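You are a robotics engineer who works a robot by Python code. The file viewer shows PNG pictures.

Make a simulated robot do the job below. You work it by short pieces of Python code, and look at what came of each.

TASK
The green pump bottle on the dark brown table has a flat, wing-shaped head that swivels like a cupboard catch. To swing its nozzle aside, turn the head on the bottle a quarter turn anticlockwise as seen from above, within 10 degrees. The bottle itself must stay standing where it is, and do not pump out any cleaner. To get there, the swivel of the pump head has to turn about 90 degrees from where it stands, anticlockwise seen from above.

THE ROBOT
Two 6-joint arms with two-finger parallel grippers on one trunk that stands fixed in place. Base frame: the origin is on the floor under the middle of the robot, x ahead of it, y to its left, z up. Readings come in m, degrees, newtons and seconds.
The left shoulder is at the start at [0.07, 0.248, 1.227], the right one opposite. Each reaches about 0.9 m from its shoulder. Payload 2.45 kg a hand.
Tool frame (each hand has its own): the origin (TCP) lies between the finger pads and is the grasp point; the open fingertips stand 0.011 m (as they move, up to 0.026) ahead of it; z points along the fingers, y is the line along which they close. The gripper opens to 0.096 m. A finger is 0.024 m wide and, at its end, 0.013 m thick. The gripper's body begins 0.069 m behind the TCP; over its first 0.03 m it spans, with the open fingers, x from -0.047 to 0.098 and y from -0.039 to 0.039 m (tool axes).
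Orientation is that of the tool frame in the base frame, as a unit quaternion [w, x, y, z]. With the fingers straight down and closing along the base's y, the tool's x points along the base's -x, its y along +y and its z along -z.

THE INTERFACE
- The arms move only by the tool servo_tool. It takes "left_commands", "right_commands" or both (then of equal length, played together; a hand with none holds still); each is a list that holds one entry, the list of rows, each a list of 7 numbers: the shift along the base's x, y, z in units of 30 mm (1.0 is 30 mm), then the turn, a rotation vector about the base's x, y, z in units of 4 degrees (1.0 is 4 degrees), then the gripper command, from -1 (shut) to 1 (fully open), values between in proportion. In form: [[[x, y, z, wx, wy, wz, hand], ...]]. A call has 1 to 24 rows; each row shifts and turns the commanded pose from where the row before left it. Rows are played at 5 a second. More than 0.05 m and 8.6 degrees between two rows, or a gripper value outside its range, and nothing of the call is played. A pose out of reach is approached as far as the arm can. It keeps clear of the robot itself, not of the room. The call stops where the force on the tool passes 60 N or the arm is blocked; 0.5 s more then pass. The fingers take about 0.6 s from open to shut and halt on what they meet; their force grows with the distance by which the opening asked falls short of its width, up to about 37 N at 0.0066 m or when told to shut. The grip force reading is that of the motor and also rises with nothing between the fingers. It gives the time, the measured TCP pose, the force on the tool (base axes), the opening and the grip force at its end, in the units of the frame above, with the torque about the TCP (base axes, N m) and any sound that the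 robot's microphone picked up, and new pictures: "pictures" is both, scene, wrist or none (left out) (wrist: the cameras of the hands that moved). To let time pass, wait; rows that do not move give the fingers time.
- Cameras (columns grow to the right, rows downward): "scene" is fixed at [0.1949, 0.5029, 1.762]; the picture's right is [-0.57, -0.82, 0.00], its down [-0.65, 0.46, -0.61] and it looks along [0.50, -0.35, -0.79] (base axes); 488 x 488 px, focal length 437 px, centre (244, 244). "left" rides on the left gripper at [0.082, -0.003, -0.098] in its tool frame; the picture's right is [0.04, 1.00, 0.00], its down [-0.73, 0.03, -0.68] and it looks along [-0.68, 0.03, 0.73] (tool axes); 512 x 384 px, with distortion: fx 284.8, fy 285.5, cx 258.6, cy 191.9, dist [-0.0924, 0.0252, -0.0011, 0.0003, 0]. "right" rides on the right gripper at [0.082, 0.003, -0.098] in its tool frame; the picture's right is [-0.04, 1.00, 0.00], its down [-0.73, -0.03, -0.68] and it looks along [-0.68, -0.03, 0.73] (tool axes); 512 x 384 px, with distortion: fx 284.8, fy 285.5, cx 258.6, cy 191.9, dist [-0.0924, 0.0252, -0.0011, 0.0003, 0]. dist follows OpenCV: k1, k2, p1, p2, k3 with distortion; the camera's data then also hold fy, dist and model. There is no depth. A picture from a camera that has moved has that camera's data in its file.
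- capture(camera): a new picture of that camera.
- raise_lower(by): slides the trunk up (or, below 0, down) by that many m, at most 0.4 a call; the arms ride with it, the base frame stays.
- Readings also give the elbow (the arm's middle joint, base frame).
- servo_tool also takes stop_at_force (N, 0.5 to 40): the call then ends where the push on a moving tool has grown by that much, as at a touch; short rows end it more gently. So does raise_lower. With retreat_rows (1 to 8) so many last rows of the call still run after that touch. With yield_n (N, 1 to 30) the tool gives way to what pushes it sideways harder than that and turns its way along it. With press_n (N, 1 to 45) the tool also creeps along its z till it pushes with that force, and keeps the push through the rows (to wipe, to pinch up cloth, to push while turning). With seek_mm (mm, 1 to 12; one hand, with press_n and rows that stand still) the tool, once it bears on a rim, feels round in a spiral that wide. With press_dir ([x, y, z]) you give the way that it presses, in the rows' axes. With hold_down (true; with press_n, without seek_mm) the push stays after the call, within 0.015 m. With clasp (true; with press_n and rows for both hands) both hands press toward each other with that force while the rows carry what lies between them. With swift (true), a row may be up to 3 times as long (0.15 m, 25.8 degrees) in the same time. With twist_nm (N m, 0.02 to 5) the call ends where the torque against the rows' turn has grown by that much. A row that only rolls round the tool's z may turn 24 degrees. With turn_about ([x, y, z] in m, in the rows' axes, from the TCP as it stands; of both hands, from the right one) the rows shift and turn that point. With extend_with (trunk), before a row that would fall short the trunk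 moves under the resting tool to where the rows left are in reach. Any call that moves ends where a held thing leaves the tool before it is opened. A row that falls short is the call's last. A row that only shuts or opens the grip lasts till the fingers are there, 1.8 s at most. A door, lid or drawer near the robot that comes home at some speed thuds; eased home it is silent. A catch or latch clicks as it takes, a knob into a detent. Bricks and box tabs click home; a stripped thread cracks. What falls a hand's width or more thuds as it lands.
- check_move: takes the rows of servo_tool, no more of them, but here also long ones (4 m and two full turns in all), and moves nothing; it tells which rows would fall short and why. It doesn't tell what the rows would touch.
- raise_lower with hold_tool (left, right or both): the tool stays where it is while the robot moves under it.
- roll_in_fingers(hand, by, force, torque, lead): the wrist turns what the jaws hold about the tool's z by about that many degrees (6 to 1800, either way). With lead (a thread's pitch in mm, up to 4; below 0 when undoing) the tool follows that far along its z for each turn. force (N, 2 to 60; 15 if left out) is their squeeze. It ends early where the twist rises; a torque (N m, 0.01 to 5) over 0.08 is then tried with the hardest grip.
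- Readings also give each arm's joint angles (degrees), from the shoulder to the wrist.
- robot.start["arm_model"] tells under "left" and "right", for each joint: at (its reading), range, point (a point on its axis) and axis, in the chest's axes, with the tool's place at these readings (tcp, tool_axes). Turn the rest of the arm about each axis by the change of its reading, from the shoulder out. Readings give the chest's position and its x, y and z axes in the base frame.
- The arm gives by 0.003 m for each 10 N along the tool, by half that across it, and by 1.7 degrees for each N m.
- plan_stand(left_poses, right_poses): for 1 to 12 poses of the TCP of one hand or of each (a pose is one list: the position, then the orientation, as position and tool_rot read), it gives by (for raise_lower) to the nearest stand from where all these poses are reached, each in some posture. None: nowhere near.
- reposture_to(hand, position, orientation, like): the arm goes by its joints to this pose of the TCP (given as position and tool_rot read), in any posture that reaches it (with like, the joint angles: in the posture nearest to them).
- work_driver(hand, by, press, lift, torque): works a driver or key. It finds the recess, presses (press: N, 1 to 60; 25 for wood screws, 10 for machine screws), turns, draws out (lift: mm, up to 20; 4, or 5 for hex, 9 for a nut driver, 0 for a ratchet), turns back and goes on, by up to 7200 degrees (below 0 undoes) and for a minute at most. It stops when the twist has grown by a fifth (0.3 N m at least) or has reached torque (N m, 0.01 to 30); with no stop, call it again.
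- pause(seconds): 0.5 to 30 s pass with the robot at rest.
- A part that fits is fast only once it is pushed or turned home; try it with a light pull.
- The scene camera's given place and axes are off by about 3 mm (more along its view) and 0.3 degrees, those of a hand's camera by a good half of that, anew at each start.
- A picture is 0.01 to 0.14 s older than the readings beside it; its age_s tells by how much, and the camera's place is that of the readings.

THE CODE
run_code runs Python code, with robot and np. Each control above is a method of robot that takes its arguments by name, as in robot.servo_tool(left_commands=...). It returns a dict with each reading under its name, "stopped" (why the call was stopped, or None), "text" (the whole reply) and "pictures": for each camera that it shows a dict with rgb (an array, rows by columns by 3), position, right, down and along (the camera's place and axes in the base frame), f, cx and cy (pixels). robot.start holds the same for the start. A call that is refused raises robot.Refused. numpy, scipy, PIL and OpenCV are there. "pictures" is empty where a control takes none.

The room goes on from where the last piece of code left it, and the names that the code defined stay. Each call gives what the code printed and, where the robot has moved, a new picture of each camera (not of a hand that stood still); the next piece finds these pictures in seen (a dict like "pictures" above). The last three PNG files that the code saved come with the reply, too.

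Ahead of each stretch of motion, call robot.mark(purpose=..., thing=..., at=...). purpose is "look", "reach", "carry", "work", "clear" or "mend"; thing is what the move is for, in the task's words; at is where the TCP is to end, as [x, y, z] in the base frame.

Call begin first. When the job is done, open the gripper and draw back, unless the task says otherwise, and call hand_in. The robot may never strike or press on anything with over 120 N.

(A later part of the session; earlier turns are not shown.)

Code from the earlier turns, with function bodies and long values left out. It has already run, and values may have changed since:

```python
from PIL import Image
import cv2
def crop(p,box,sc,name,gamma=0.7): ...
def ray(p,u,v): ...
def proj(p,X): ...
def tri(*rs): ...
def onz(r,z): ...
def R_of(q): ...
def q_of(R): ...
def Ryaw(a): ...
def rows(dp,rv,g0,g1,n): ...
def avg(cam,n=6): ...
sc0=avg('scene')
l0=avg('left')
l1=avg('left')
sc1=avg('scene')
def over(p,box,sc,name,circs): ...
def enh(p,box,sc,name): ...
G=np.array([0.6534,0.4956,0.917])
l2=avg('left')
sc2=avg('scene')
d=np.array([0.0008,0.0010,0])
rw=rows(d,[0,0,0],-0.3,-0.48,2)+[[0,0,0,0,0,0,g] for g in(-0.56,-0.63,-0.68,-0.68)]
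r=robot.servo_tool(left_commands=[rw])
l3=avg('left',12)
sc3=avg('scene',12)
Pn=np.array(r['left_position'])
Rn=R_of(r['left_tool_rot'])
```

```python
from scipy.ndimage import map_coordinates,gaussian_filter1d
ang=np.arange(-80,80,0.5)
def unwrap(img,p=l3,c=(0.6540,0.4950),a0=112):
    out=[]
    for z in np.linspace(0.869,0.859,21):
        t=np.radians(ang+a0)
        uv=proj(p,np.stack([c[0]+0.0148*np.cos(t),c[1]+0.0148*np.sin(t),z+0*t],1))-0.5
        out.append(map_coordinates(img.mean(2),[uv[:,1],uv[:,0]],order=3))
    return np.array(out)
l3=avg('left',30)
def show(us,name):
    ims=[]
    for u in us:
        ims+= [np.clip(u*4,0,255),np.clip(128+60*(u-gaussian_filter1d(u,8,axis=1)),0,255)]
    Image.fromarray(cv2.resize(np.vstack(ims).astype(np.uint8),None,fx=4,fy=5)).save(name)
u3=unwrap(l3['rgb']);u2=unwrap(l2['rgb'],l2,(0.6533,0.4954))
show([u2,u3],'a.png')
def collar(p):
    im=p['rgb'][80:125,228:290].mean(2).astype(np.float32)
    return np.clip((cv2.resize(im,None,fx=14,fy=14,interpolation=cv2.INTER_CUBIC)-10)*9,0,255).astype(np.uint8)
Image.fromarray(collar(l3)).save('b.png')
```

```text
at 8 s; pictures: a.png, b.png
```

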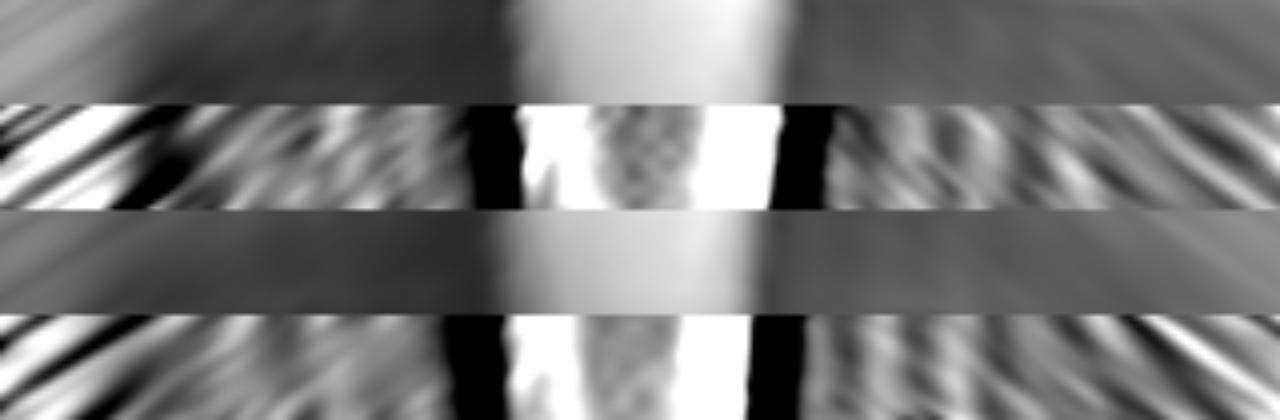

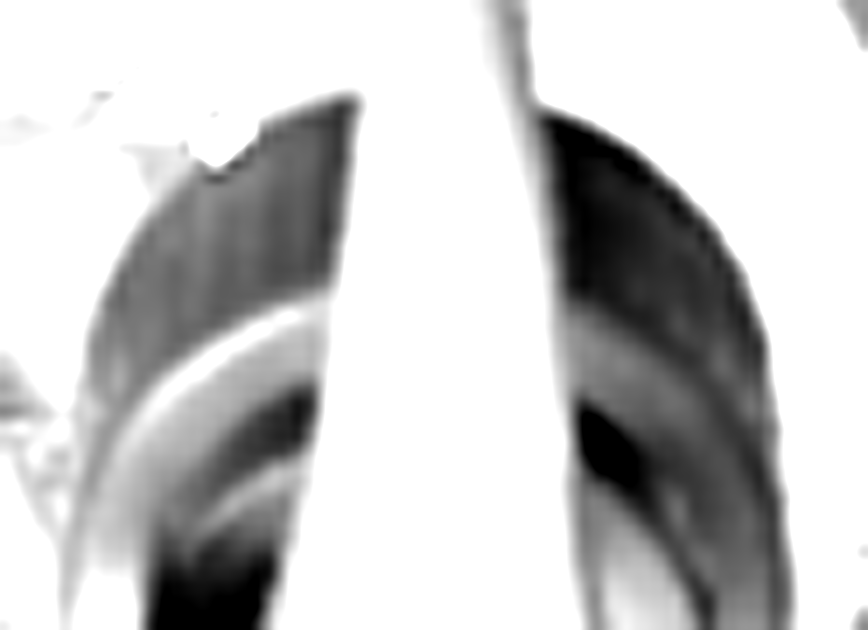

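```python
print(robot.capture(camera='left').keys())
robot.mark(purpose='work',thing='pump head of the green bottle',at=Pn.tolist())
r=robot.servo_tool(left_commands=[rows([0,0,0],[0,0,22.5],-0.68,-0.68,6)],twist_nm=0.4)
print(r['text'])
l4=avg('left',30);sc4=avg('scene',12)
Image.fromarray(np.vstack([collar(l3),collar(l4)])).save('a.png')
crop(sc4,(80,310,170,400),10,'b.png')
enh(l4,(205,10,315,140),8,'c.png')
```

```text
dict_keys(['stopped', 'text', 'taken', 'pictures'])
t: 9.6
left_position: [0.6529, 0.4951, 0.9175]
left_tool_rot: [0.003, 0.388, 0.922, -0.001]
left_ft_force: [1.7, 0.0, 1.5]
left_ft_torque: [0.04, -0.03, -0.01]
left_width: 0.0208
left_grasp_force: 23.3
left_joint angles: [107.8, 25.4, 0.0, 55.8, -9.3, -50.4, -64.1]
left_elbow: [0.4045, 0.4079, 1.2989]
right_position: [0.5642, -0.2458, 1.1906]
right_tool_rot: [0.0, 0.001, 1.0, -0.001]
right_ft_force: [-0.1, -0.5, 0.3]
right_ft_torque: [0.01, 0.01, 0.0]
right_width: 0.0963
right_grasp_force: 0.1
right_joint angles: [151.0, 0.0, 0.0, 93.7, 0.0, -57.2, 0.0]
right_elbow: [0.2795, -0.2512, 1.5416]
left joints allow a turn about the tool's z of: [100.0, -230.0]
trunk travel left (down, up): [-0.711, 0.129]
chest position: [0.0063, 0.0011, 1.2273]
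chest axes: [[1.0, 0.0, -0.0044], [0.0, 1.0, -0.0009], [0.0044, 0.0009, 1.0]]
at 10 s; pictures: scene, left, a.png, b.png, c.png
```

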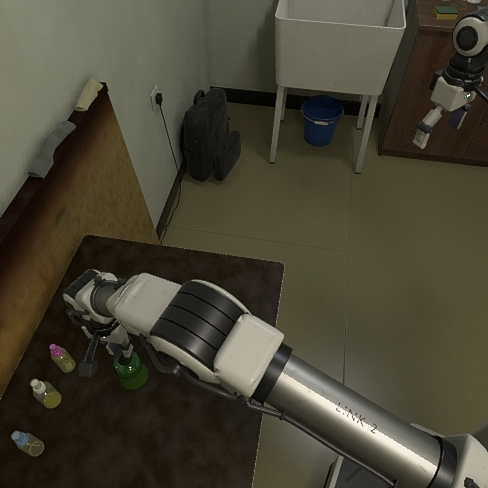

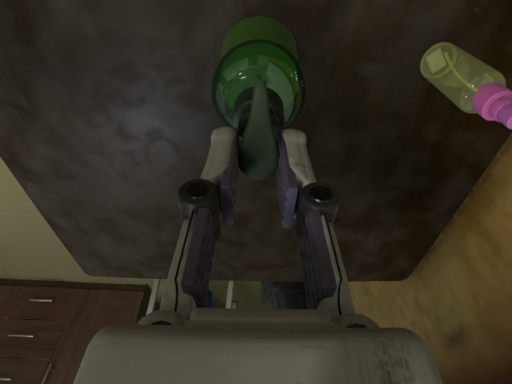

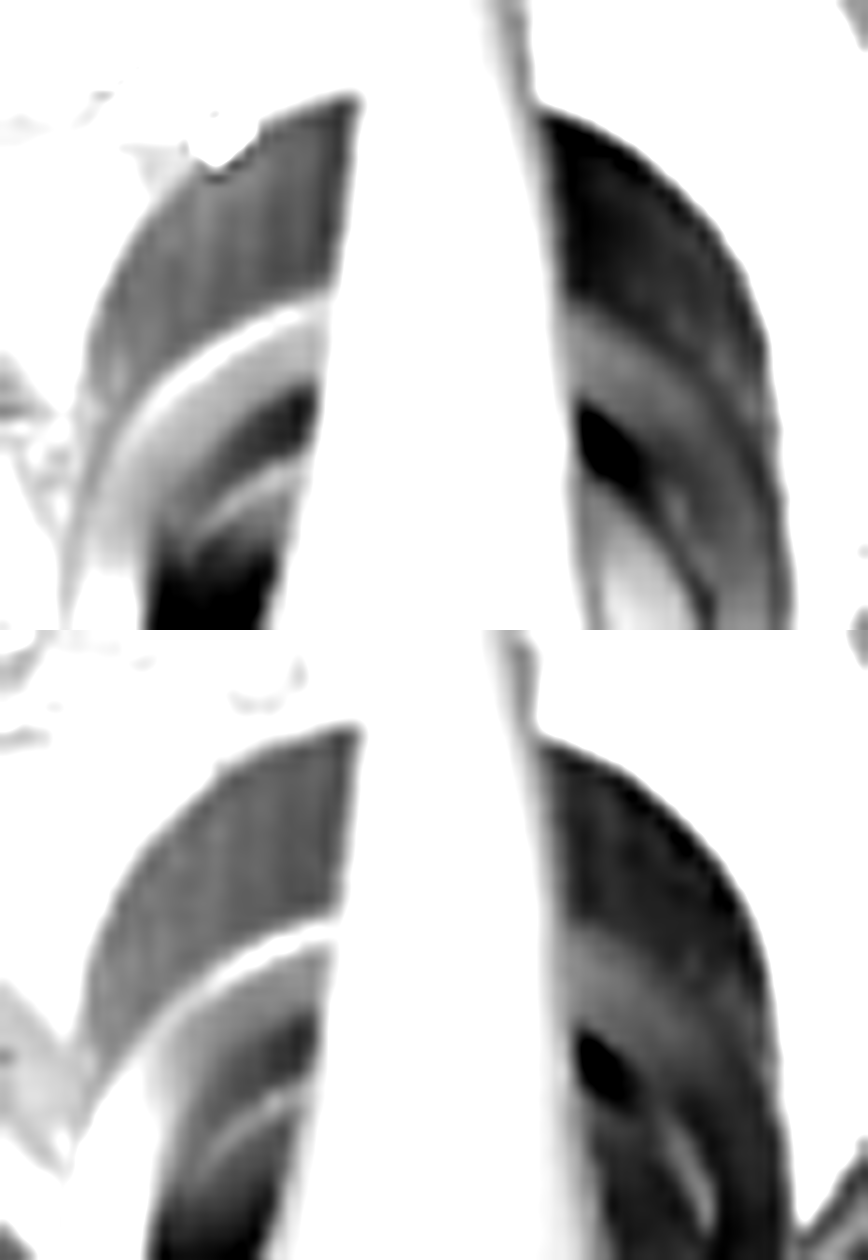

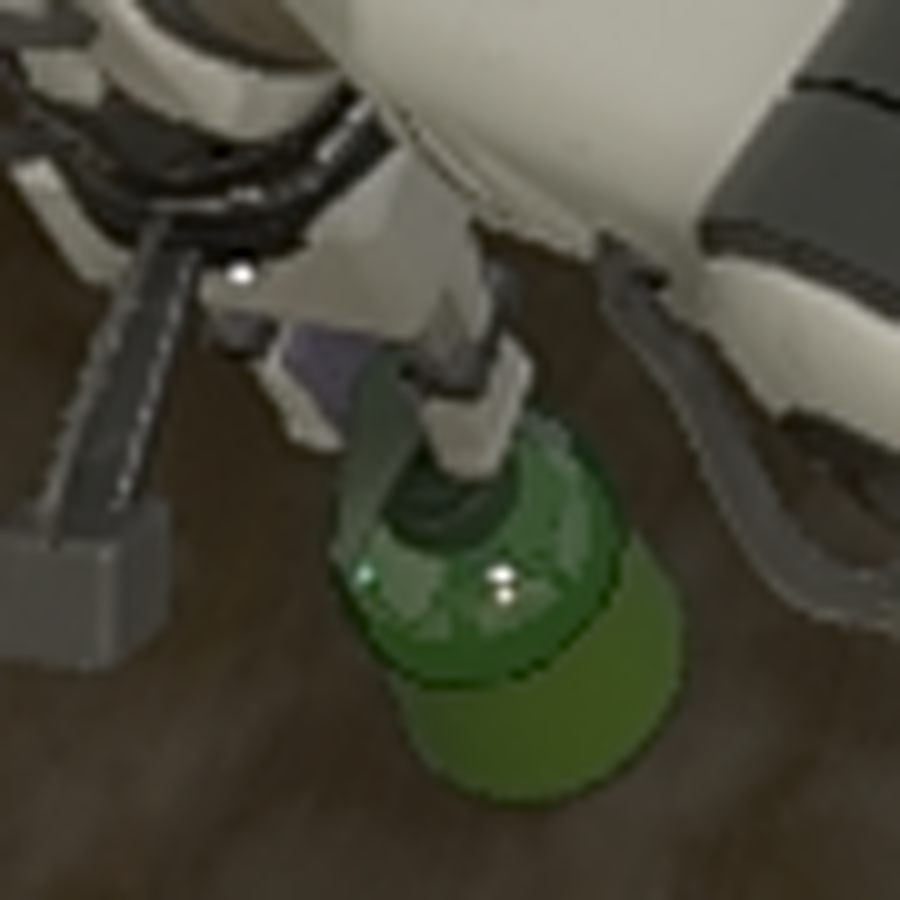

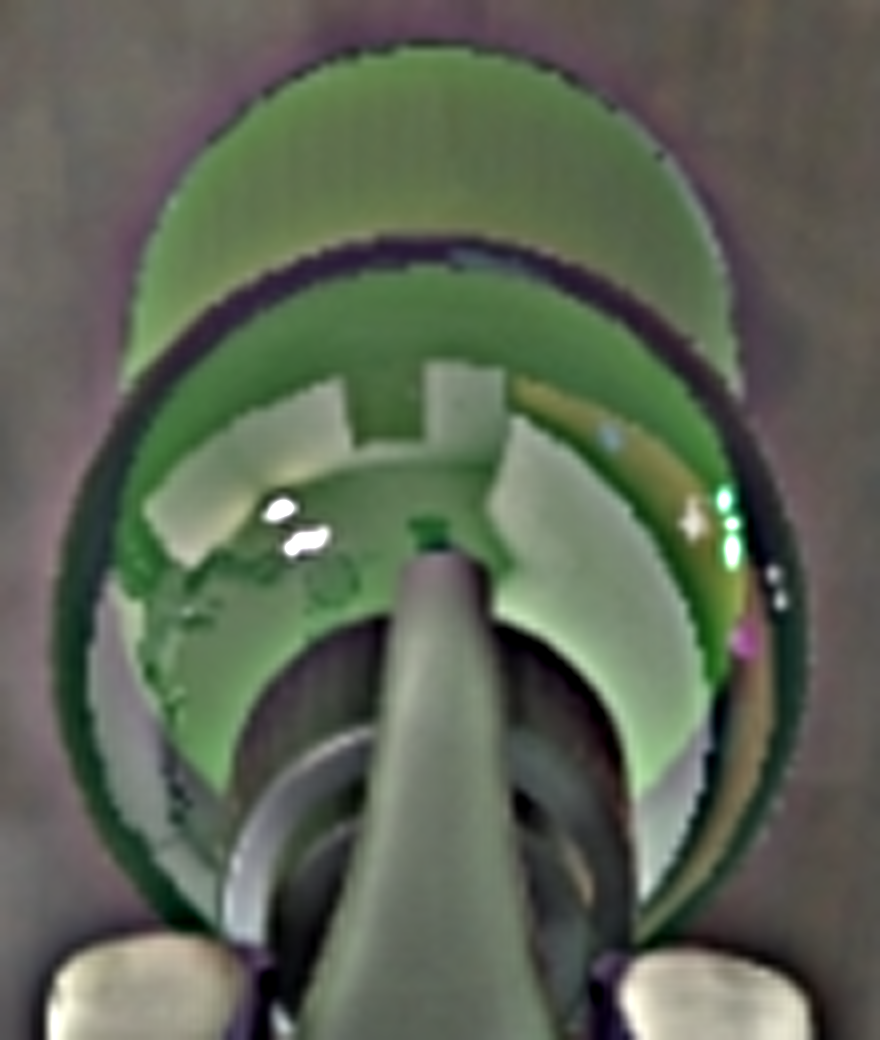

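```python
u4=unwrap(l4['rgb'])
show([u3,u4],'a.png')
def phase(u,lo=24,hi=54):
    m=(ang>=lo)&(ang<=hi);s=u[3:18].mean(0)[m];a=ang[m]
    res=[]
    for per in (5,5.625,6,7.5,8,9,10,11.25,12):
        X=np.stack([np.cos(2*np.pi*(a-a.mean())/per),np.sin(2*np.pi*(a-a.mean())/per)]+[((a-a.mean())/15)**k for k in range(4)],1)
        c=np.linalg.lstsq(X,s,rcond=None)[0]
        res.append((per,round(float(np.hypot(*c[:2])),2),int(np.degrees(np.arctan2(c[1],c[0])))))
    return res
for u in(u3,u4):print(phase(u))
for u in(u3,u4):print(phase(u,-54,-24))
def d(a,b): return np.abs(a['rgb'][335:400,100:160]-b['rgb'][335:400,100:160]).mean(2)
Image.fromarray(cv2.resize(np.clip(np.hstack([d(sc2,sc3),d(sc3,sc4),d(sc2,sc4)])*12,0,255).astype(np.uint8),None,fx=7,fy=7,interpolation=0)).save('b.png')
```

```text
[(5, 0.07, 29), (5.625, 0.08, 108), (6, 0.06, -168), (7.5, 0.27, -15), (8, 0.39, 5), (9, 0.56, 21), (10, 0.57, 31), (11.25, 0.55, 29), (12, 0.5, 25)]
[(5, 0.04, -88), (5.625, 0.01, -158), (6, 0.07, 146), (7.5, 0.21, -115), (8, 0.31, -92), (9, 0.45, -70), (10, 0.54, -65), (11.25, 0.49, -58), (12, 0.41, -53)]
[(5, 0.04, -157), (5.625, 0.02, -36), (6, 0.05, 53), (7.5, 0.06, -142), (8, 0.09, -109), (9, 0.11, -49), (10, 0.19, -2), (11.25, 0.34, 20), (12, 0.41, 23)]
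[(5, 0.12, 107), (5.625, 0.07, 20), (6, 0.15, -62), (7.5, 0.28, 121), (8, 0.45, 108), (9, 0.47, 93), (10, 0.33, 74), (11.25, 0.18, -7), (12, 0.27, -40)]
at 10 s; pictures: a.png, b.png
```

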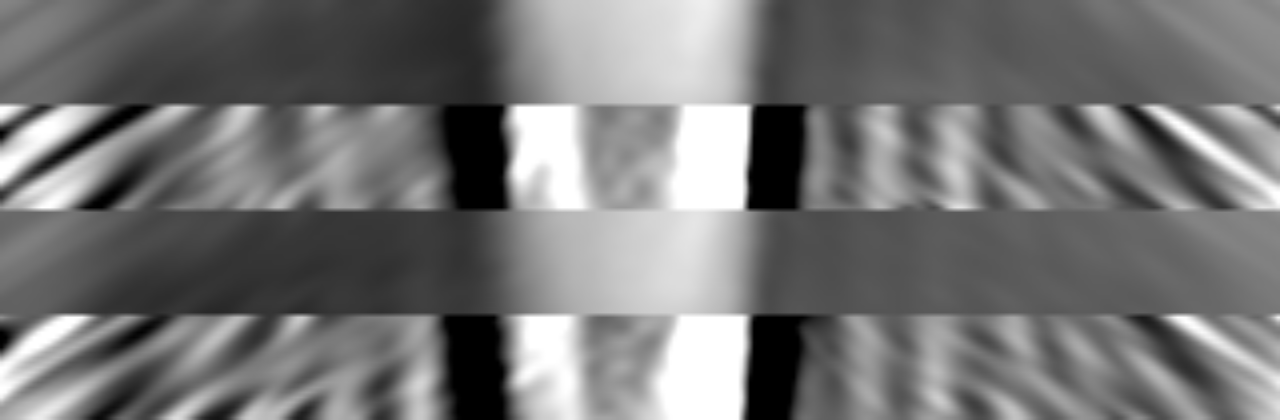

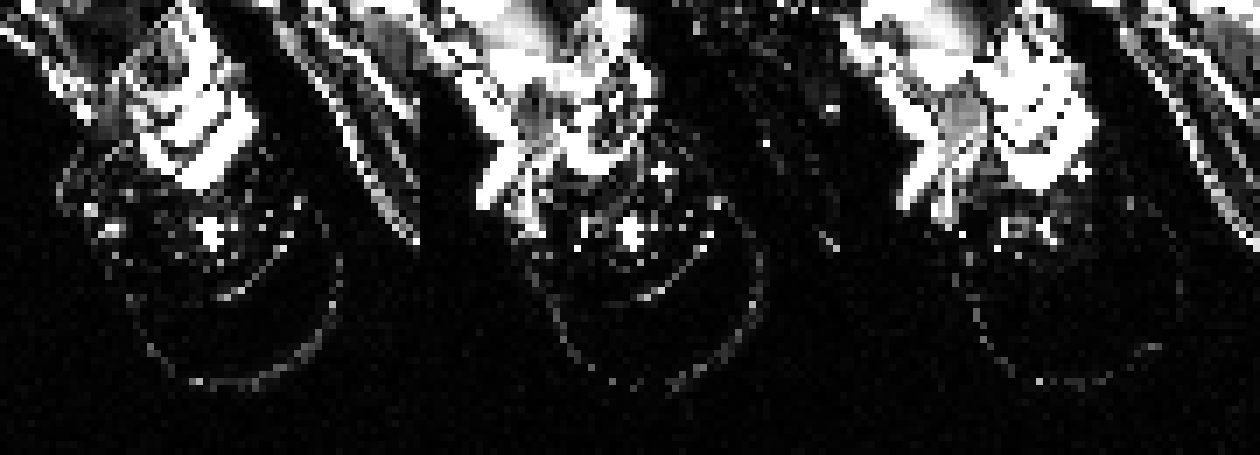

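```python
robot.mark(purpose='work',thing='pump head of the green bottle',at=Pn.tolist())
r=robot.servo_tool(left_commands=[rows([0,0,0],[0,0,68],-0.68,-0.68,14)],twist_nm=0.4)
print(r['text'])
l5=avg('left',30);sc5=avg('scene',12)
u5=unwrap(l5['rgb'])
for u in(u3,u4,u5):print(phase(u))
for u in(u3,u4,u5):print(phase(u,-54,-24))
print((R_of(r['left_tool_rot'])*Rn.inv()).as_rotvec(degrees=True))
show([u3,u4,u5],'a.png')
crop(sc5,(80,310,170,400),10,'b.png')
enh(l5,(205,10,315,140),8,'c.png')
```

```text
t: 12.7
left_position: [0.6526, 0.4954, 0.9177]
left_tool_rot: [0.0, -0.194, 0.981, -0.002]
left_ft_force: [-0.9, 0.0, 2.5]
left_ft_torque: [-0.07, -0.04, -0.02]
left_width: 0.0208
left_grasp_force: 23.0
left_joint angles: [107.7, 25.4, 0.0, 55.7, -9.4, -50.5, 4.1]
left_elbow: [0.4045, 0.4079, 1.2989]
right_position: [0.5641, -0.2459, 1.1907]
right_tool_rot: [0.0, 0.001, 1.0, 0.0]
right_ft_force: [0.1, 0.1, 0.2]
right_ft_torque: [0.01, 0.0, 0.03]
right_width: 0.0963
right_grasp_force: 0.0
right_joint angles: [150.9, 0.0, 0.0, 93.6, 0.0, -57.2, 0.0]
right_elbow: [0.2798, -0.252, 1.538]
left joints allow a turn about the tool's z of: [170.0, -160.0]
trunk travel left (down, up): [-0.711, 0.129]
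chest position: [0.006, 0.0011, 1.2273]
chest axes: [[1.0, -0.0001, -0.0042], [0.0001, 1.0, -0.0009], [0.0042, 0.0009, 1.0]]
[(5, 0.07, 29), (5.625, 0.08, 108), (6, 0.06, -168), (7.5, 0.27, -15), (8, 0.39, 5), (9, 0.56, 21), (10, 0.57, 31), (11.25, 0.55, 29), (12, 0.5, 25)]
[(5, 0.04, -88), (5.625, 0.01, -158), (6, 0.07, 146), (7.5, 0.21, -115), (8, 0.31, -92), (9, 0.45, -70), (10, 0.54, -65), (11.25, 0.49, -58), (12, 0.41, -53)]
[(5, 0.01, -56), (5.625, 0.01, -141), (6, 0.01, 46), (7.5, 0.03, -40), (8, 0.04, -106), (9, 0.1, -157), (10, 0.12, -167), (11.25, 0.13, -179), (12, 0.12, 174)]
[(5, 0.04, -157), (5.625, 0.02, -36), (6, 0.05, 53), (7.5, 0.06, -142), (8, 0.09, -109), (9, 0.11, -49), (10, 0.19, -2), (11.25, 0.34, 20), (12, 0.41, 23)]
[(5, 0.12, 107), (5.625, 0.07, 20), (6, 0.15, -62), (7.5, 0.28, 121), (8, 0.45, 108), (9, 0.47, 93), (10, 0.33, 74), (11.25, 0.18, -7), (12, 0.27, -40)]
[(5, 0.01, 81), (5.625, 0.04, 83), (6, 0.03, 54), (7.5, 0.09, 17), (8, 0.1, 25), (9, 0.1, 33), (10, 0.07, 41), (11.25, 0.03, 32), (12, 0.01, -8)]
[-0.11097001  0.29214034 90.35621612]
at 13 s; pictures: scene, left, a.png, b.png, c.png
```

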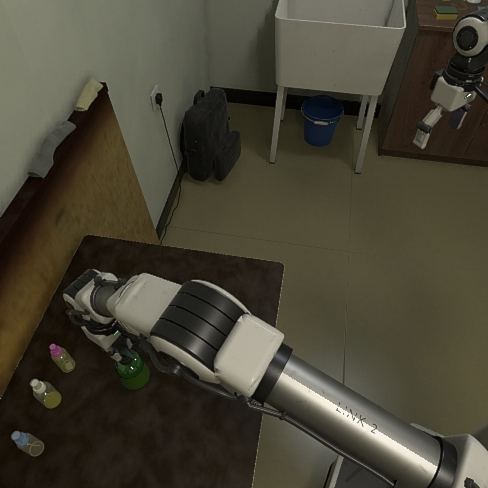

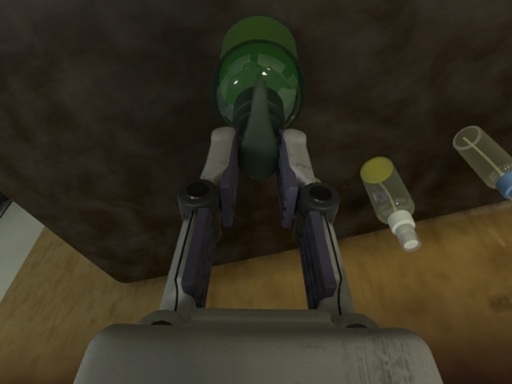

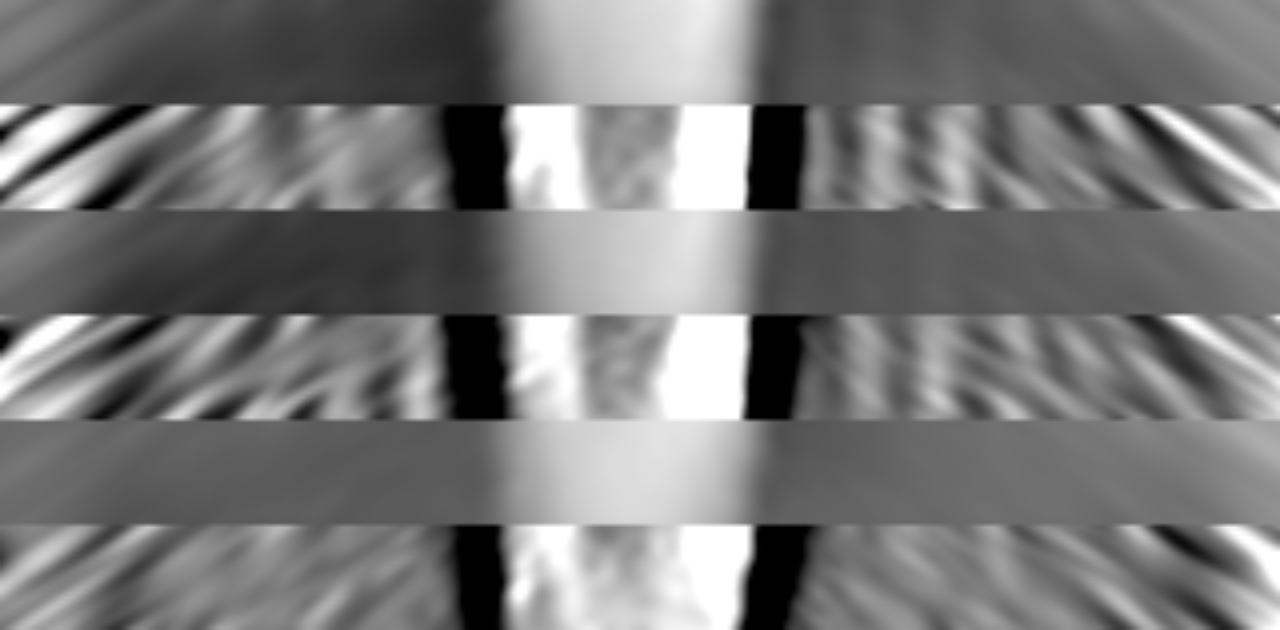

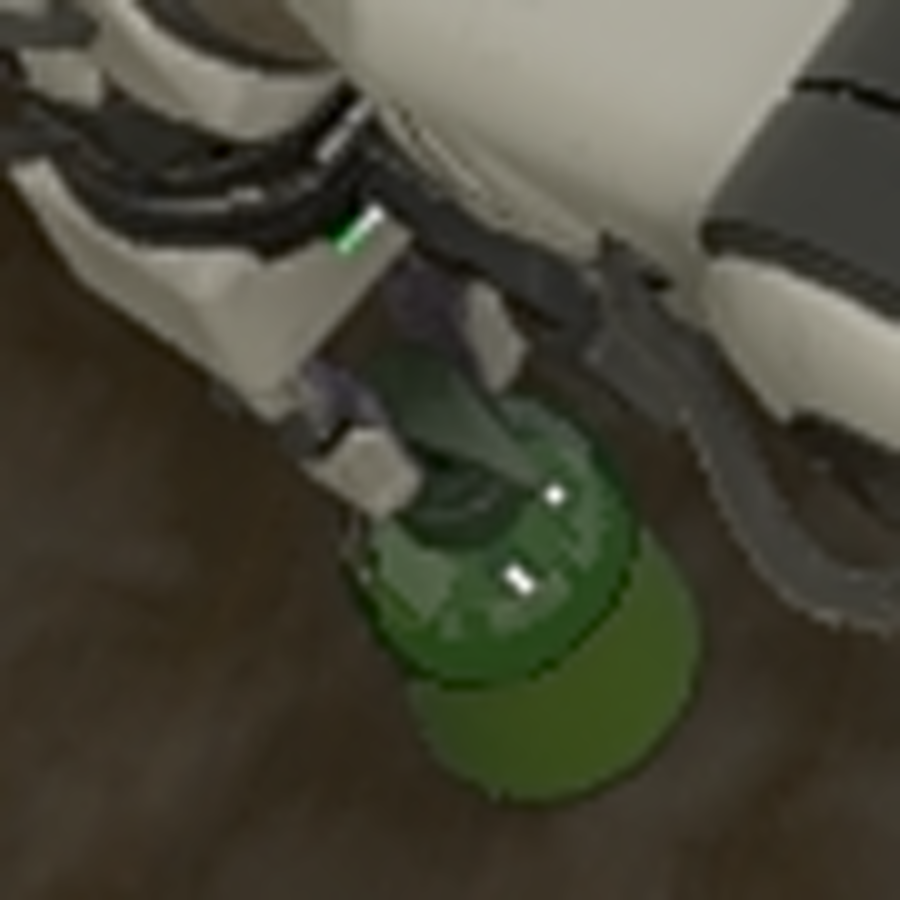

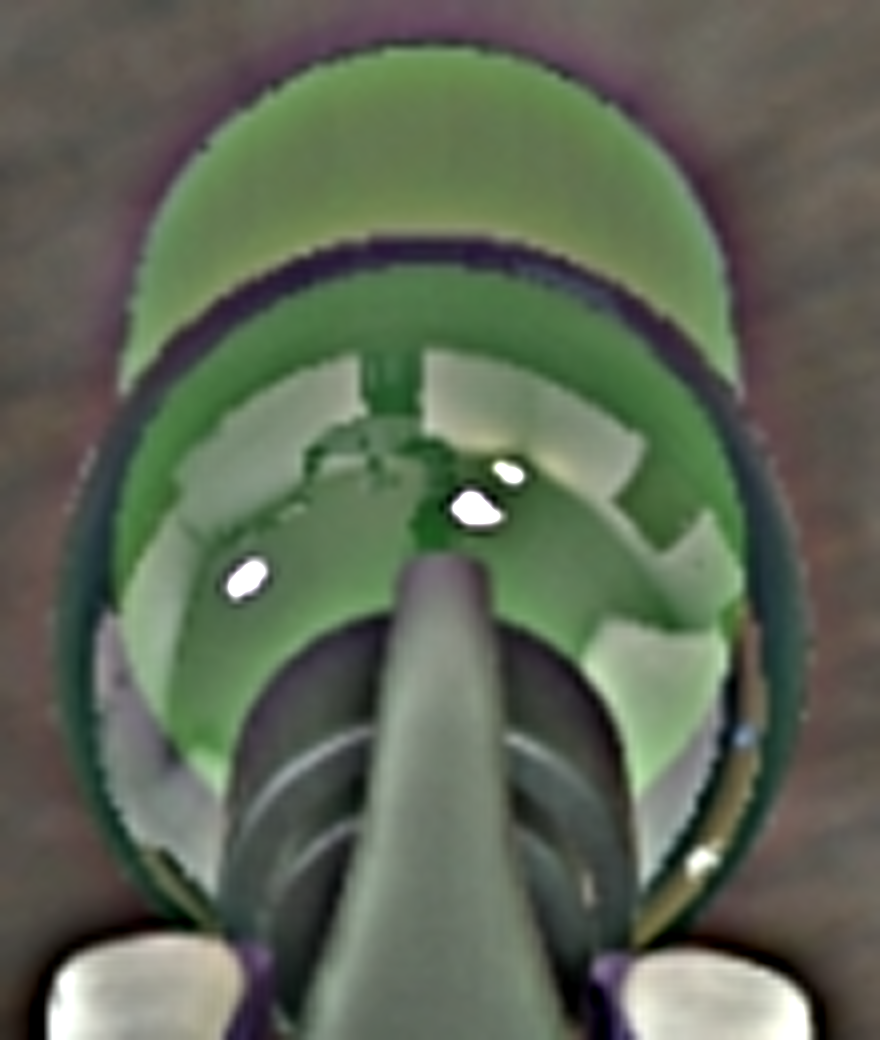

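```python
def hp(p,box,sc,g=25,s=3):
    im=p['rgb'][box[1]:box[3],box[0]:box[2]].astype(np.float32)@np.array([.3,.59,.11],np.float32)
    h=im-cv2.GaussianBlur(im,(0,0),s)
    return np.clip(128+g*cv2.resize(h,None,fx=sc,fy=sc,interpolation=cv2.INTER_CUBIC),0,255).astype(np.uint8)
Image.fromarray(np.hstack([hp(p,(208,10,312,140),5,30,2) for p in(l3,l4,l5)])).save('a.png')
ims=[cv2.resize(np.clip(255*(p['rgb'][10:180,208:312]/140)**0.8,0,255).astype(np.uint8),None,fx=5,fy=5,interpolation=cv2.INTER_CUBIC) for p in(l3,l4,l5)]
Image.fromarray(np.hstack(ims)).save('b.png')
def foot(p):
    im=p['rgb'];g=im[...,1]-0.5*(im[...,0]+im[...,2])
    pts=[]
    for u in range(232,288,2):
        col=g[:60,u];th=0.5*col.max()*0.7
        v=np.argmax(col>th);vv=v-1+(th-col[v-1])/(col[v]-col[v-1])
        pts.append(onz(ray(p,u+.5,vv+.5),0.752)[:2])
    pts=np.array(pts)
    from scipy.optimize import least_squares
    return least_squares(lambda c:np.linalg.norm(pts-c,axis=1)-0.0335,[0.654,0.495]).x.round(4)
for p in(l1,l2,l3,l4,l5):print(foot(p))
def cen(p):
    im=p['rgb'][374:396,112:156];g=np.clip(im[...,1]-im[...,0]-3,0,8)
    y,x=np.mgrid[374:396,112:156];return ((g*x).sum()/g.sum()).round(2),((g*y).sum()/g.sum()).round(2)
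for p in(sc0,sc2,sc3,sc4,sc5):print(cen(p))
```

```text
[0.6547 0.4941]
[0.6529 0.4941]
[0.6542 0.4933]
[0.6563 0.495 ]
[0.6523 0.495 ]
(np.float64(132.77), np.float64(380.17))
(np.float64(132.82), np.float64(380.17))
(np.float64(132.61), np.float64(380.1))
(np.float64(132.87), np.float64(380.11))
(np.float64(134.35), np.float64(380.07))
at 13 s; pictures: a.png, b.png
```

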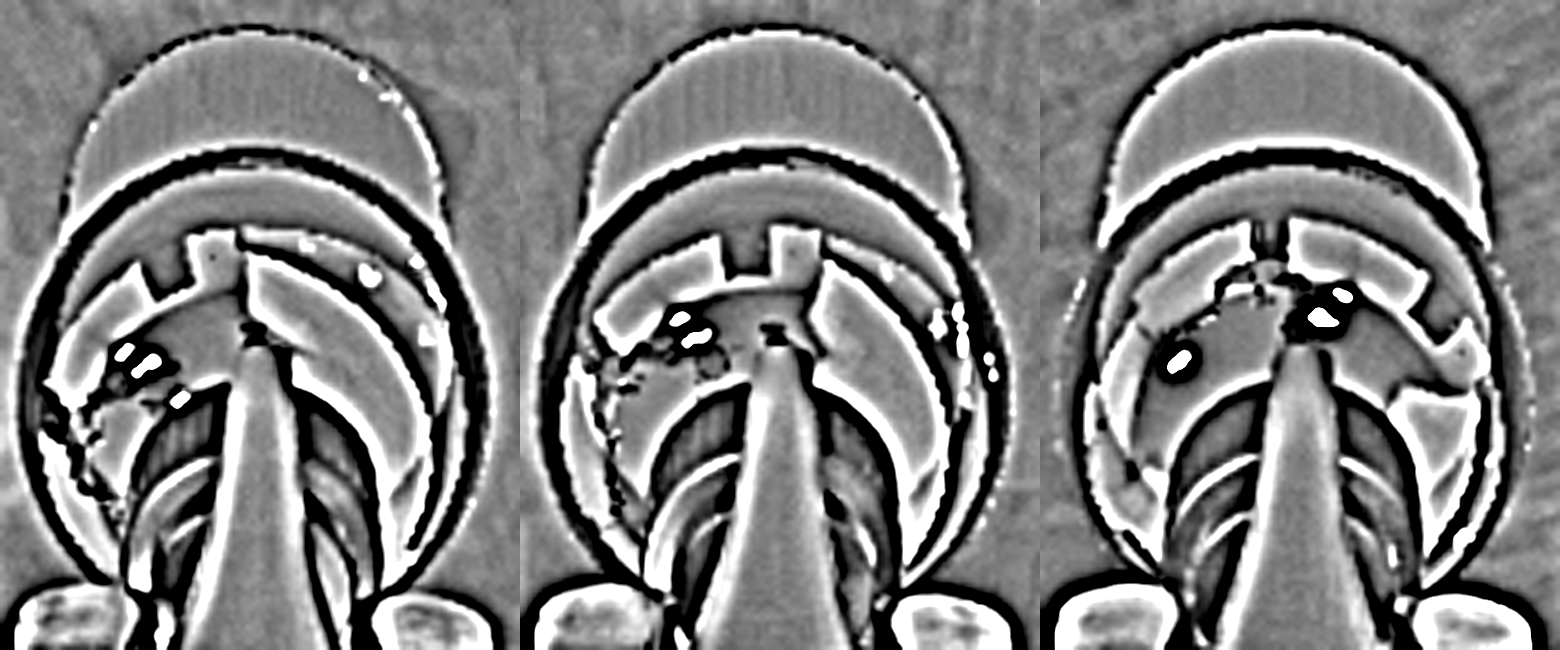

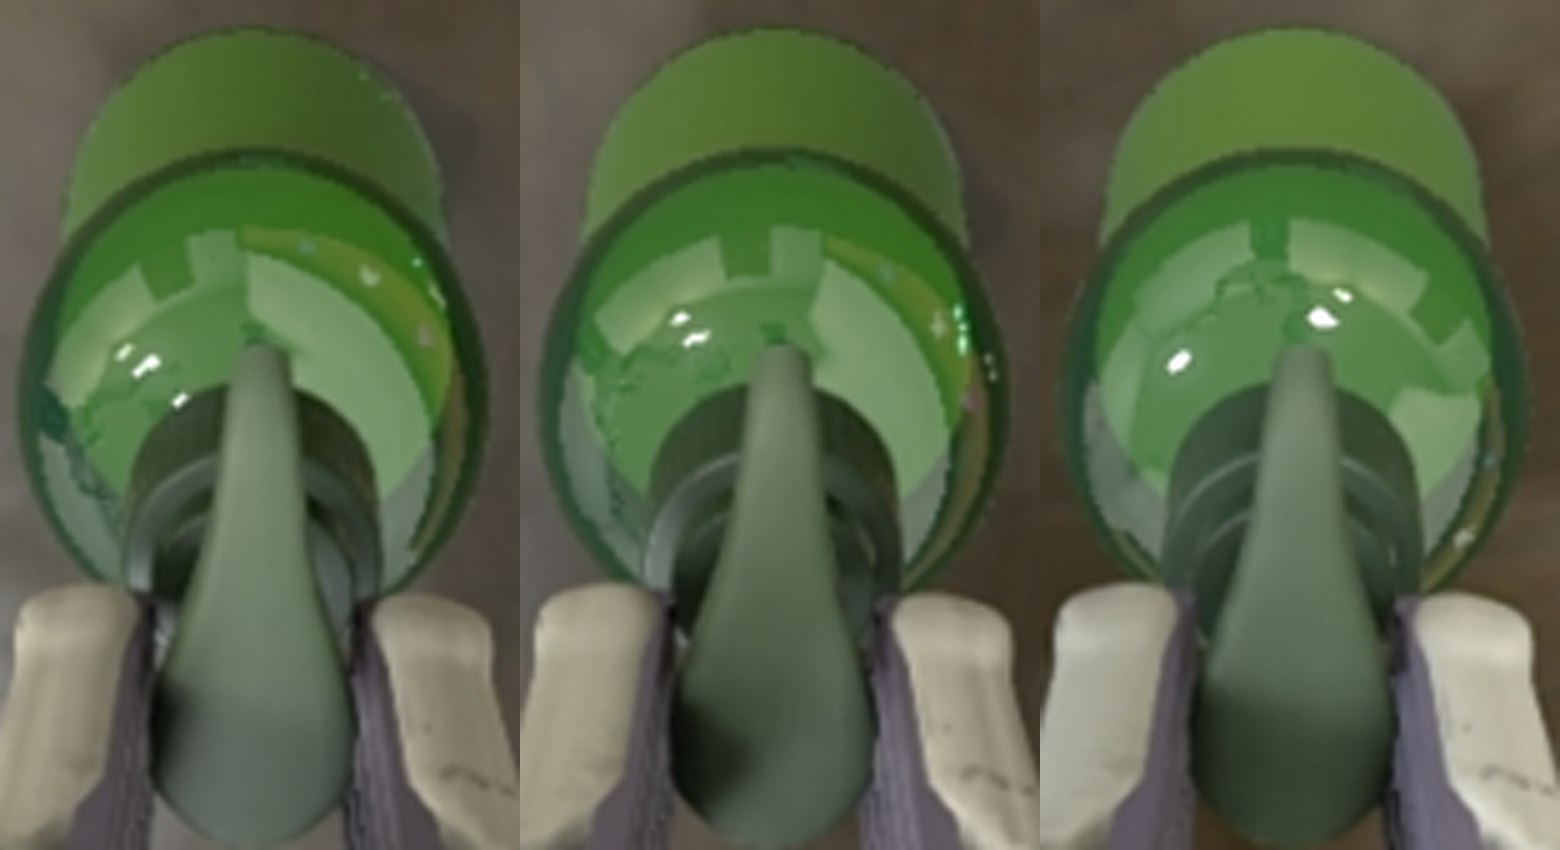

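```python
from scipy.optimize import least_squares
def plot(curves,name,W=1500,Hh=160):
    im=np.full((Hh*len(curves),W,3),255,np.uint8)
    for i,(x,y,x0,x1,s) in enumerate(curves):
        for t in np.arange(np.ceil(x0/10)*10,x1,10):
            X=int((t-x0)/(x1-x0)*W);cv2.line(im,(X,i*Hh),(X,(i+1)*Hh),(220,220,220));cv2.putText(im,str(int(t)),(X,i*Hh+12),0,0.4,(0,0,0))
        pts=np.stack([(x-x0)/(x1-x0)*W,i*Hh+Hh/2-np.clip(y*s,-Hh/2,Hh/2)],1).astype(np.int32)
        cv2.polylines(im,[pts],False,(200,0,0))
    Image.fromarray(im).save(name)
cv=[]
def head_ang(p): return np.degrees(np.arctan2(p['right'][1],p['right'][0]))+90
for p in(l1,l2,l3,l4,l5):
    c=foot(p);a=head_ang(p)+np.arange(-45,45,0.25);t=np.radians(a)
    s=np.mean([map_coordinates(p['rgb'][...,1],(proj(p,np.stack([c[0]+0.032*np.cos(t),c[1]+0.032*np.sin(t),z+0*t],1))-.5).T[::-1],order=3) for z in np.linspace(0.772,0.80,20)],0)
    cv.append((a,s-gaussian_filter1d(s,10,mode='nearest'),60,260,80))
plot(cv,'a.png')
ims=[cv2.resize(np.clip(255*(p['rgb'][10:135,208:312]/120)**0.8,0,255).astype(np.uint8),None,fx=8,fy=8,interpolation=0) for p in(l3,l5)]
Image.fromarray(np.hstack(ims)).save('b.png')
```

```text
at 13 s; pictures: a.png, b.png
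```

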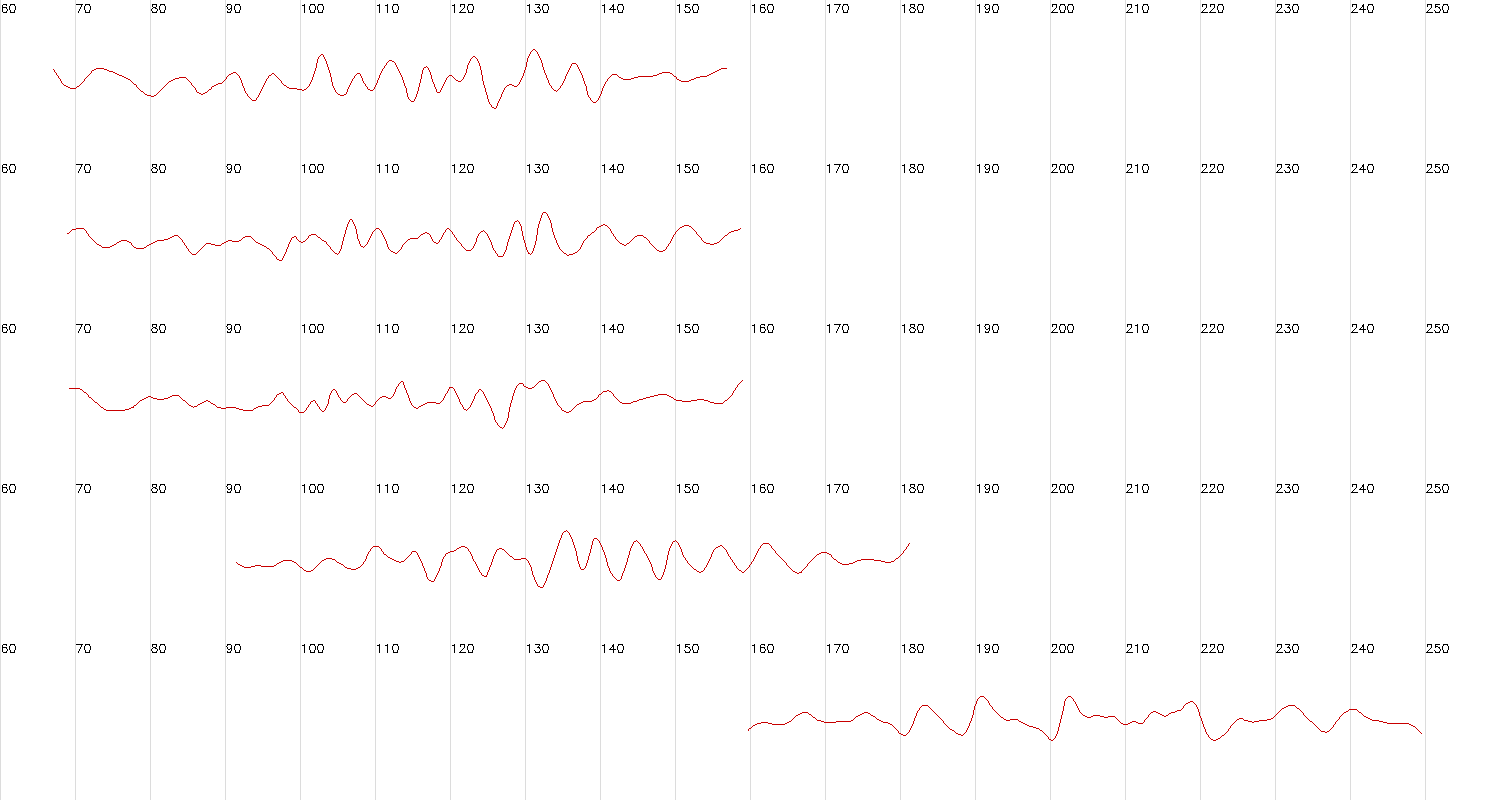

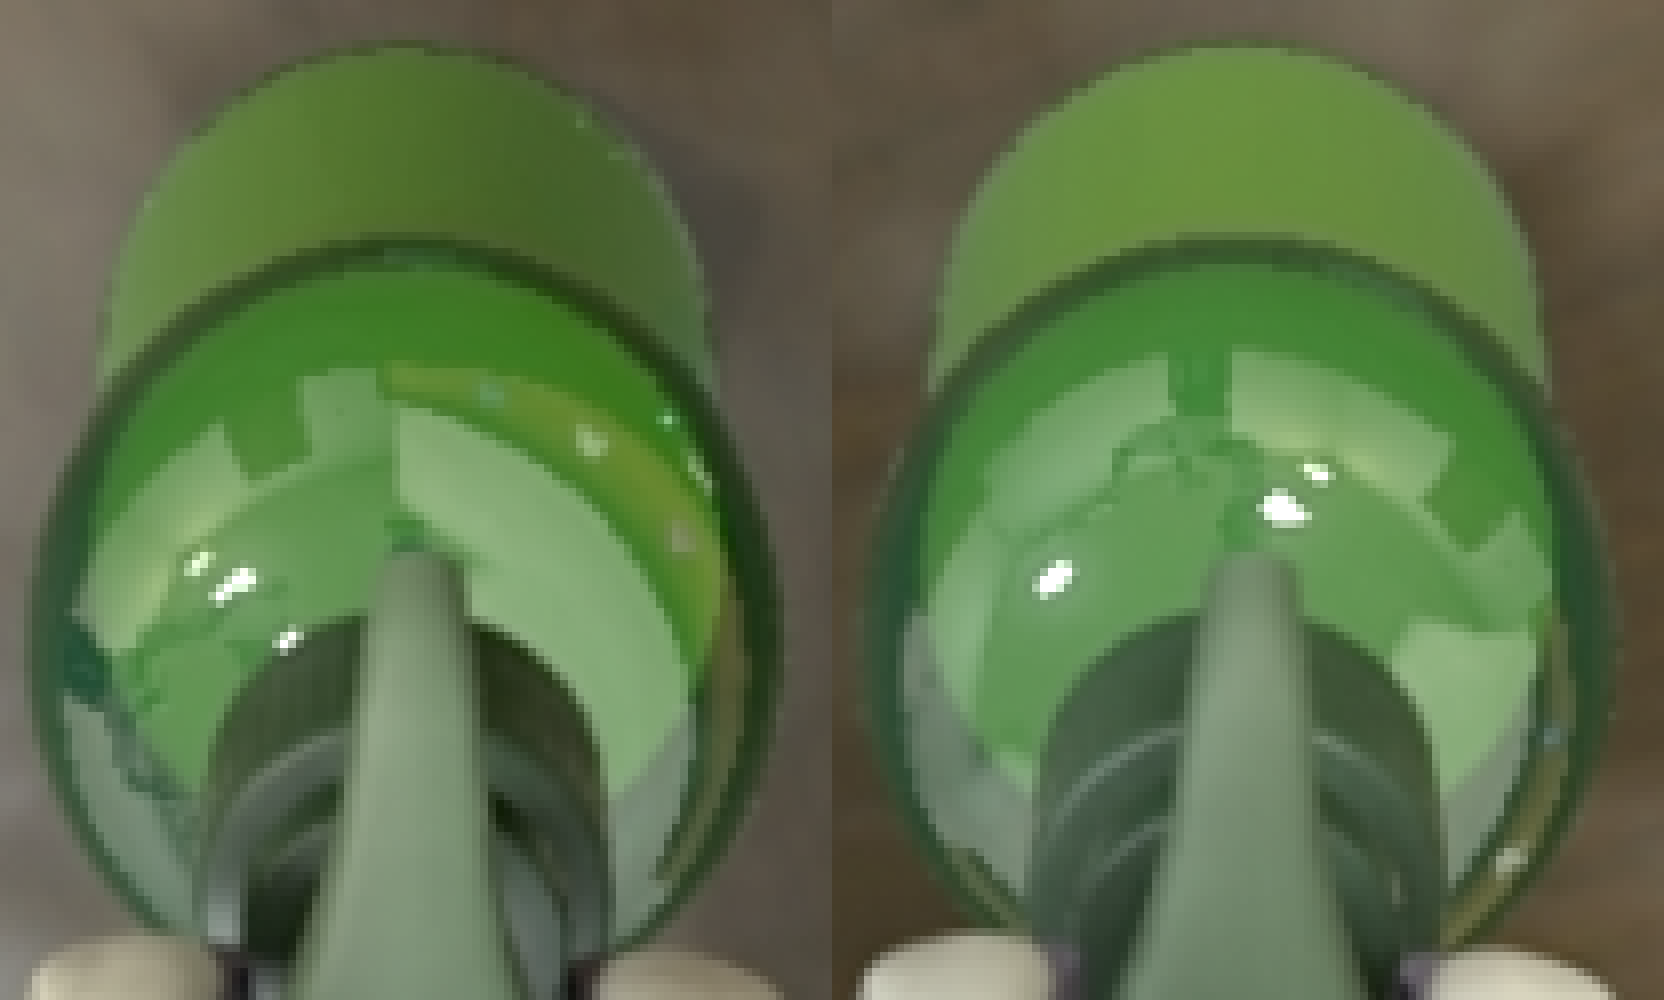

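```python
def edge(p,z,r0,r1,sign,amax,c=None,ch=1):
    c=foot(p) if c is None else c
    a=np.arange(-amax,amax,0.5);t=np.radians(a+head_ang(p))
    rs=np.linspace(r0,r1,81)
    U=np.array([map_coordinates(p['rgb'][...,ch],(proj(p,np.stack([c[0]+rr*np.cos(t),c[1]+rr*np.sin(t),z+0*t],1))-.5).T[::-1],order=3) for rr in rs])
    return a,rs,U
ims=[]
for p in(l2,l3,l4,l5):
    a,rs,U=edge(p,0.83,0.026,0.040,1,130);a2,rs2,U2=edge(p,0.752,0.028,0.040,1,70)
    ims.append(np.hstack([U,U2]))
Image.fromarray(cv2.resize(np.clip(np.vstack(ims)*4,0,255).astype(np.uint8),None,fx=2,fy=2)).save('a.png')
```

```text
at 13 s; pictures: a.png
```

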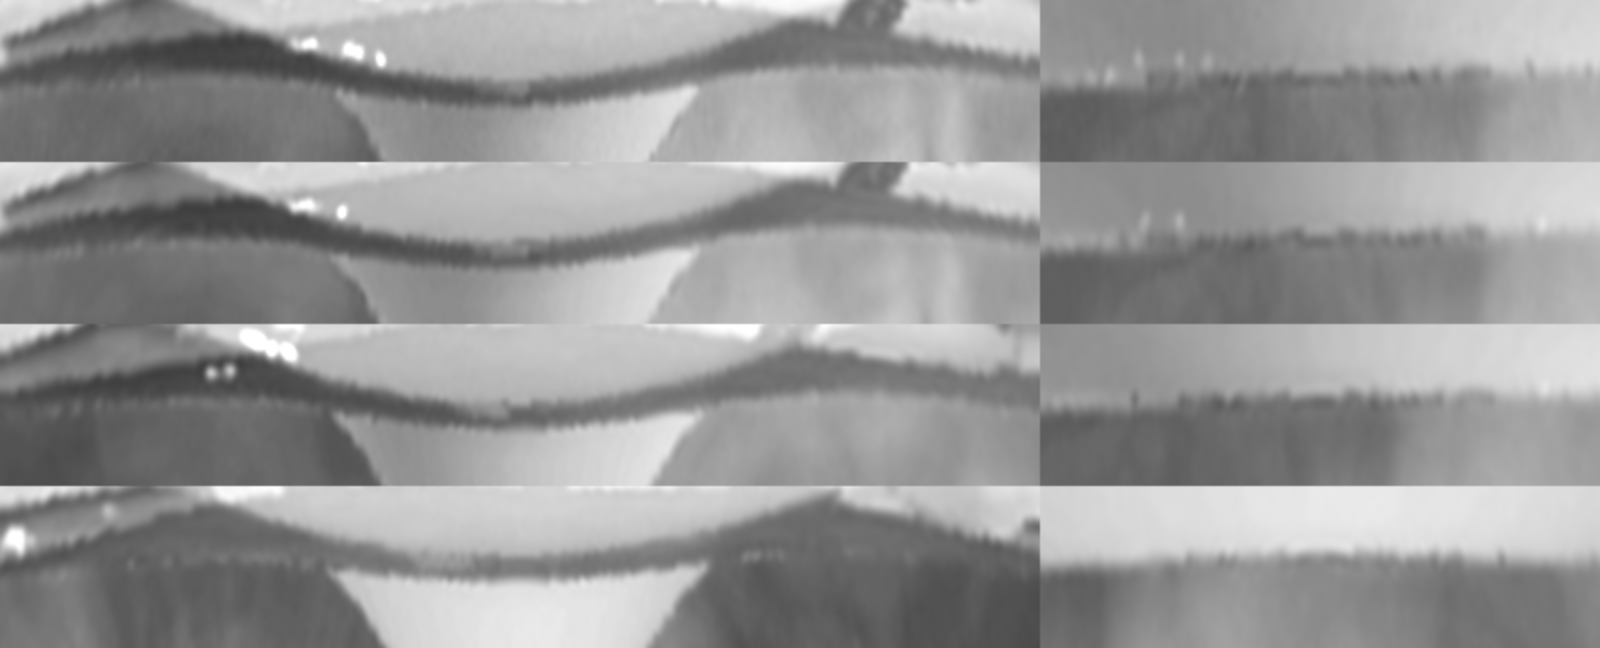

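```python
T=[]
for i in range(6):
    q=robot.pause(seconds=0.5)
    if i==0: print(q['text'])
    T.append(list(q['left_mean force'])+list(q['left_ft_torque']))
T=np.array(T);print(T,T.mean(0).round(3))
```

```text
t: 13.2
left_position: [0.6525, 0.4954, 0.9176]
left_tool_rot: [0.001, -0.194, 0.981, -0.002]
left_ft_force: [-0.1, -1.2, 0.8]
left_mean force: [-0.03, -1.01, 1.56]
left_ft_torque: [-0.07, -0.06, -0.01]
left_width: 0.0208
left_grasp_force: 22.8
left_joint angles: [107.7, 25.4, 0.0, 55.8, -9.4, -50.5, 4.1]
left_elbow: [0.4045, 0.4079, 1.2989]
right_position: [0.5641, -0.2459, 1.1907]
right_tool_rot: [0.0, 0.001, 1.0, 0.0]
right_ft_force: [1.0, 0.2, 0.8]
right_mean force: [-0.09, 0.0, -0.18]
right_ft_torque: [-0.02, 0.03, 0.02]
right_width: 0.0963
right_grasp_force: 0.1
right_joint angles: [151.0, 0.0, 0.0, 93.7, 0.0, -57.2, 0.0]
right_elbow: [0.2792, -0.2476, 1.5416]
trunk travel left (down, up): [-0.711, 0.129]
chest position: [0.0061, 0.001, 1.2273]
chest axes: [[1.0, -0.0001, -0.0042], [0.0, 1.0, -0.0008], [0.0042, 0.0008, 1.0]]
[[-0.03 -1.01  1.56 -0.07 -0.06 -0.01]
 [-0.17 -1.16  1.55 -0.05 -0.06 -0.02]
 [-0.31 -0.68  1.39 -0.08 -0.04 -0.01]
 [-0.14 -0.73  1.49 -0.07  0.   -0.05]
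 [ 0.2  -0.65  1.33 -0.07 -0.05 -0.02]
 [ 0.14 -1.07  1.13 -0.06 -0.01 -0.04]] [-0.052 -0.883  1.408 -0.067 -0.037 -0.025]
at 16 s; pictures: scene
```

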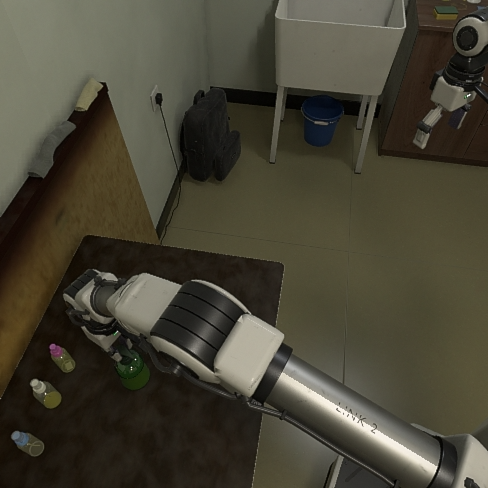

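```python
from scipy.ndimage import gaussian_filter,median_filter
def outer(p,z,r0,r1,a0,a1,feat,sign):
    c=foot(p);a=np.arange(a0,a1,0.5);t=np.radians(a+head_ang(p));rs=np.linspace(r0,r1,161)
    im=feat(p['rgb'])
    U=np.array([map_coordinates(im,(proj(p,np.stack([c[0]+rr*np.cos(t),c[1]+rr*np.sin(t),z+0*t],1))-.5).T[::-1],order=3) for rr in rs])
    g=sign*gaussian_filter(U,(6,0.5),order=(1,0))
    k=np.polyval(np.polyfit(a,median_filter(g.argmax(0),15),4),a)
    w=np.clip(g,0,None)**2*np.exp(-((np.arange(161)[:,None]-k)/16)**4)
    e=(w*rs[:,None]).sum(0)/w.sum(0)
    return a,1000*(e-np.polyval(np.polyfit(a,e,5),a))
Ns=np.arange(16,100,1.0);cv=[];E={}
for nm,args in dict(ring=(0.83,0.032,0.038,-42,42,lambda i:i[...,1],1),foot=(0.752,0.030,0.038,-72,72,lambda i:i[...,1]-.5*(i[...,0]+i[...,2]),-1)).items():
    for i,p in enumerate((l1,l2,l3,l4,l5)):
        a,e=outer(p,*args);E[nm,i]=(a,e)
        sp=np.array([abs(2*np.mean(e*np.exp(-1j*n*np.radians(a)))) for n in Ns])
        cv.append((Ns,sp-0.05,16,100,1000))
plot(cv,'a.png',1000,100)
```

```text
at 16 s; pictures: a.png
```

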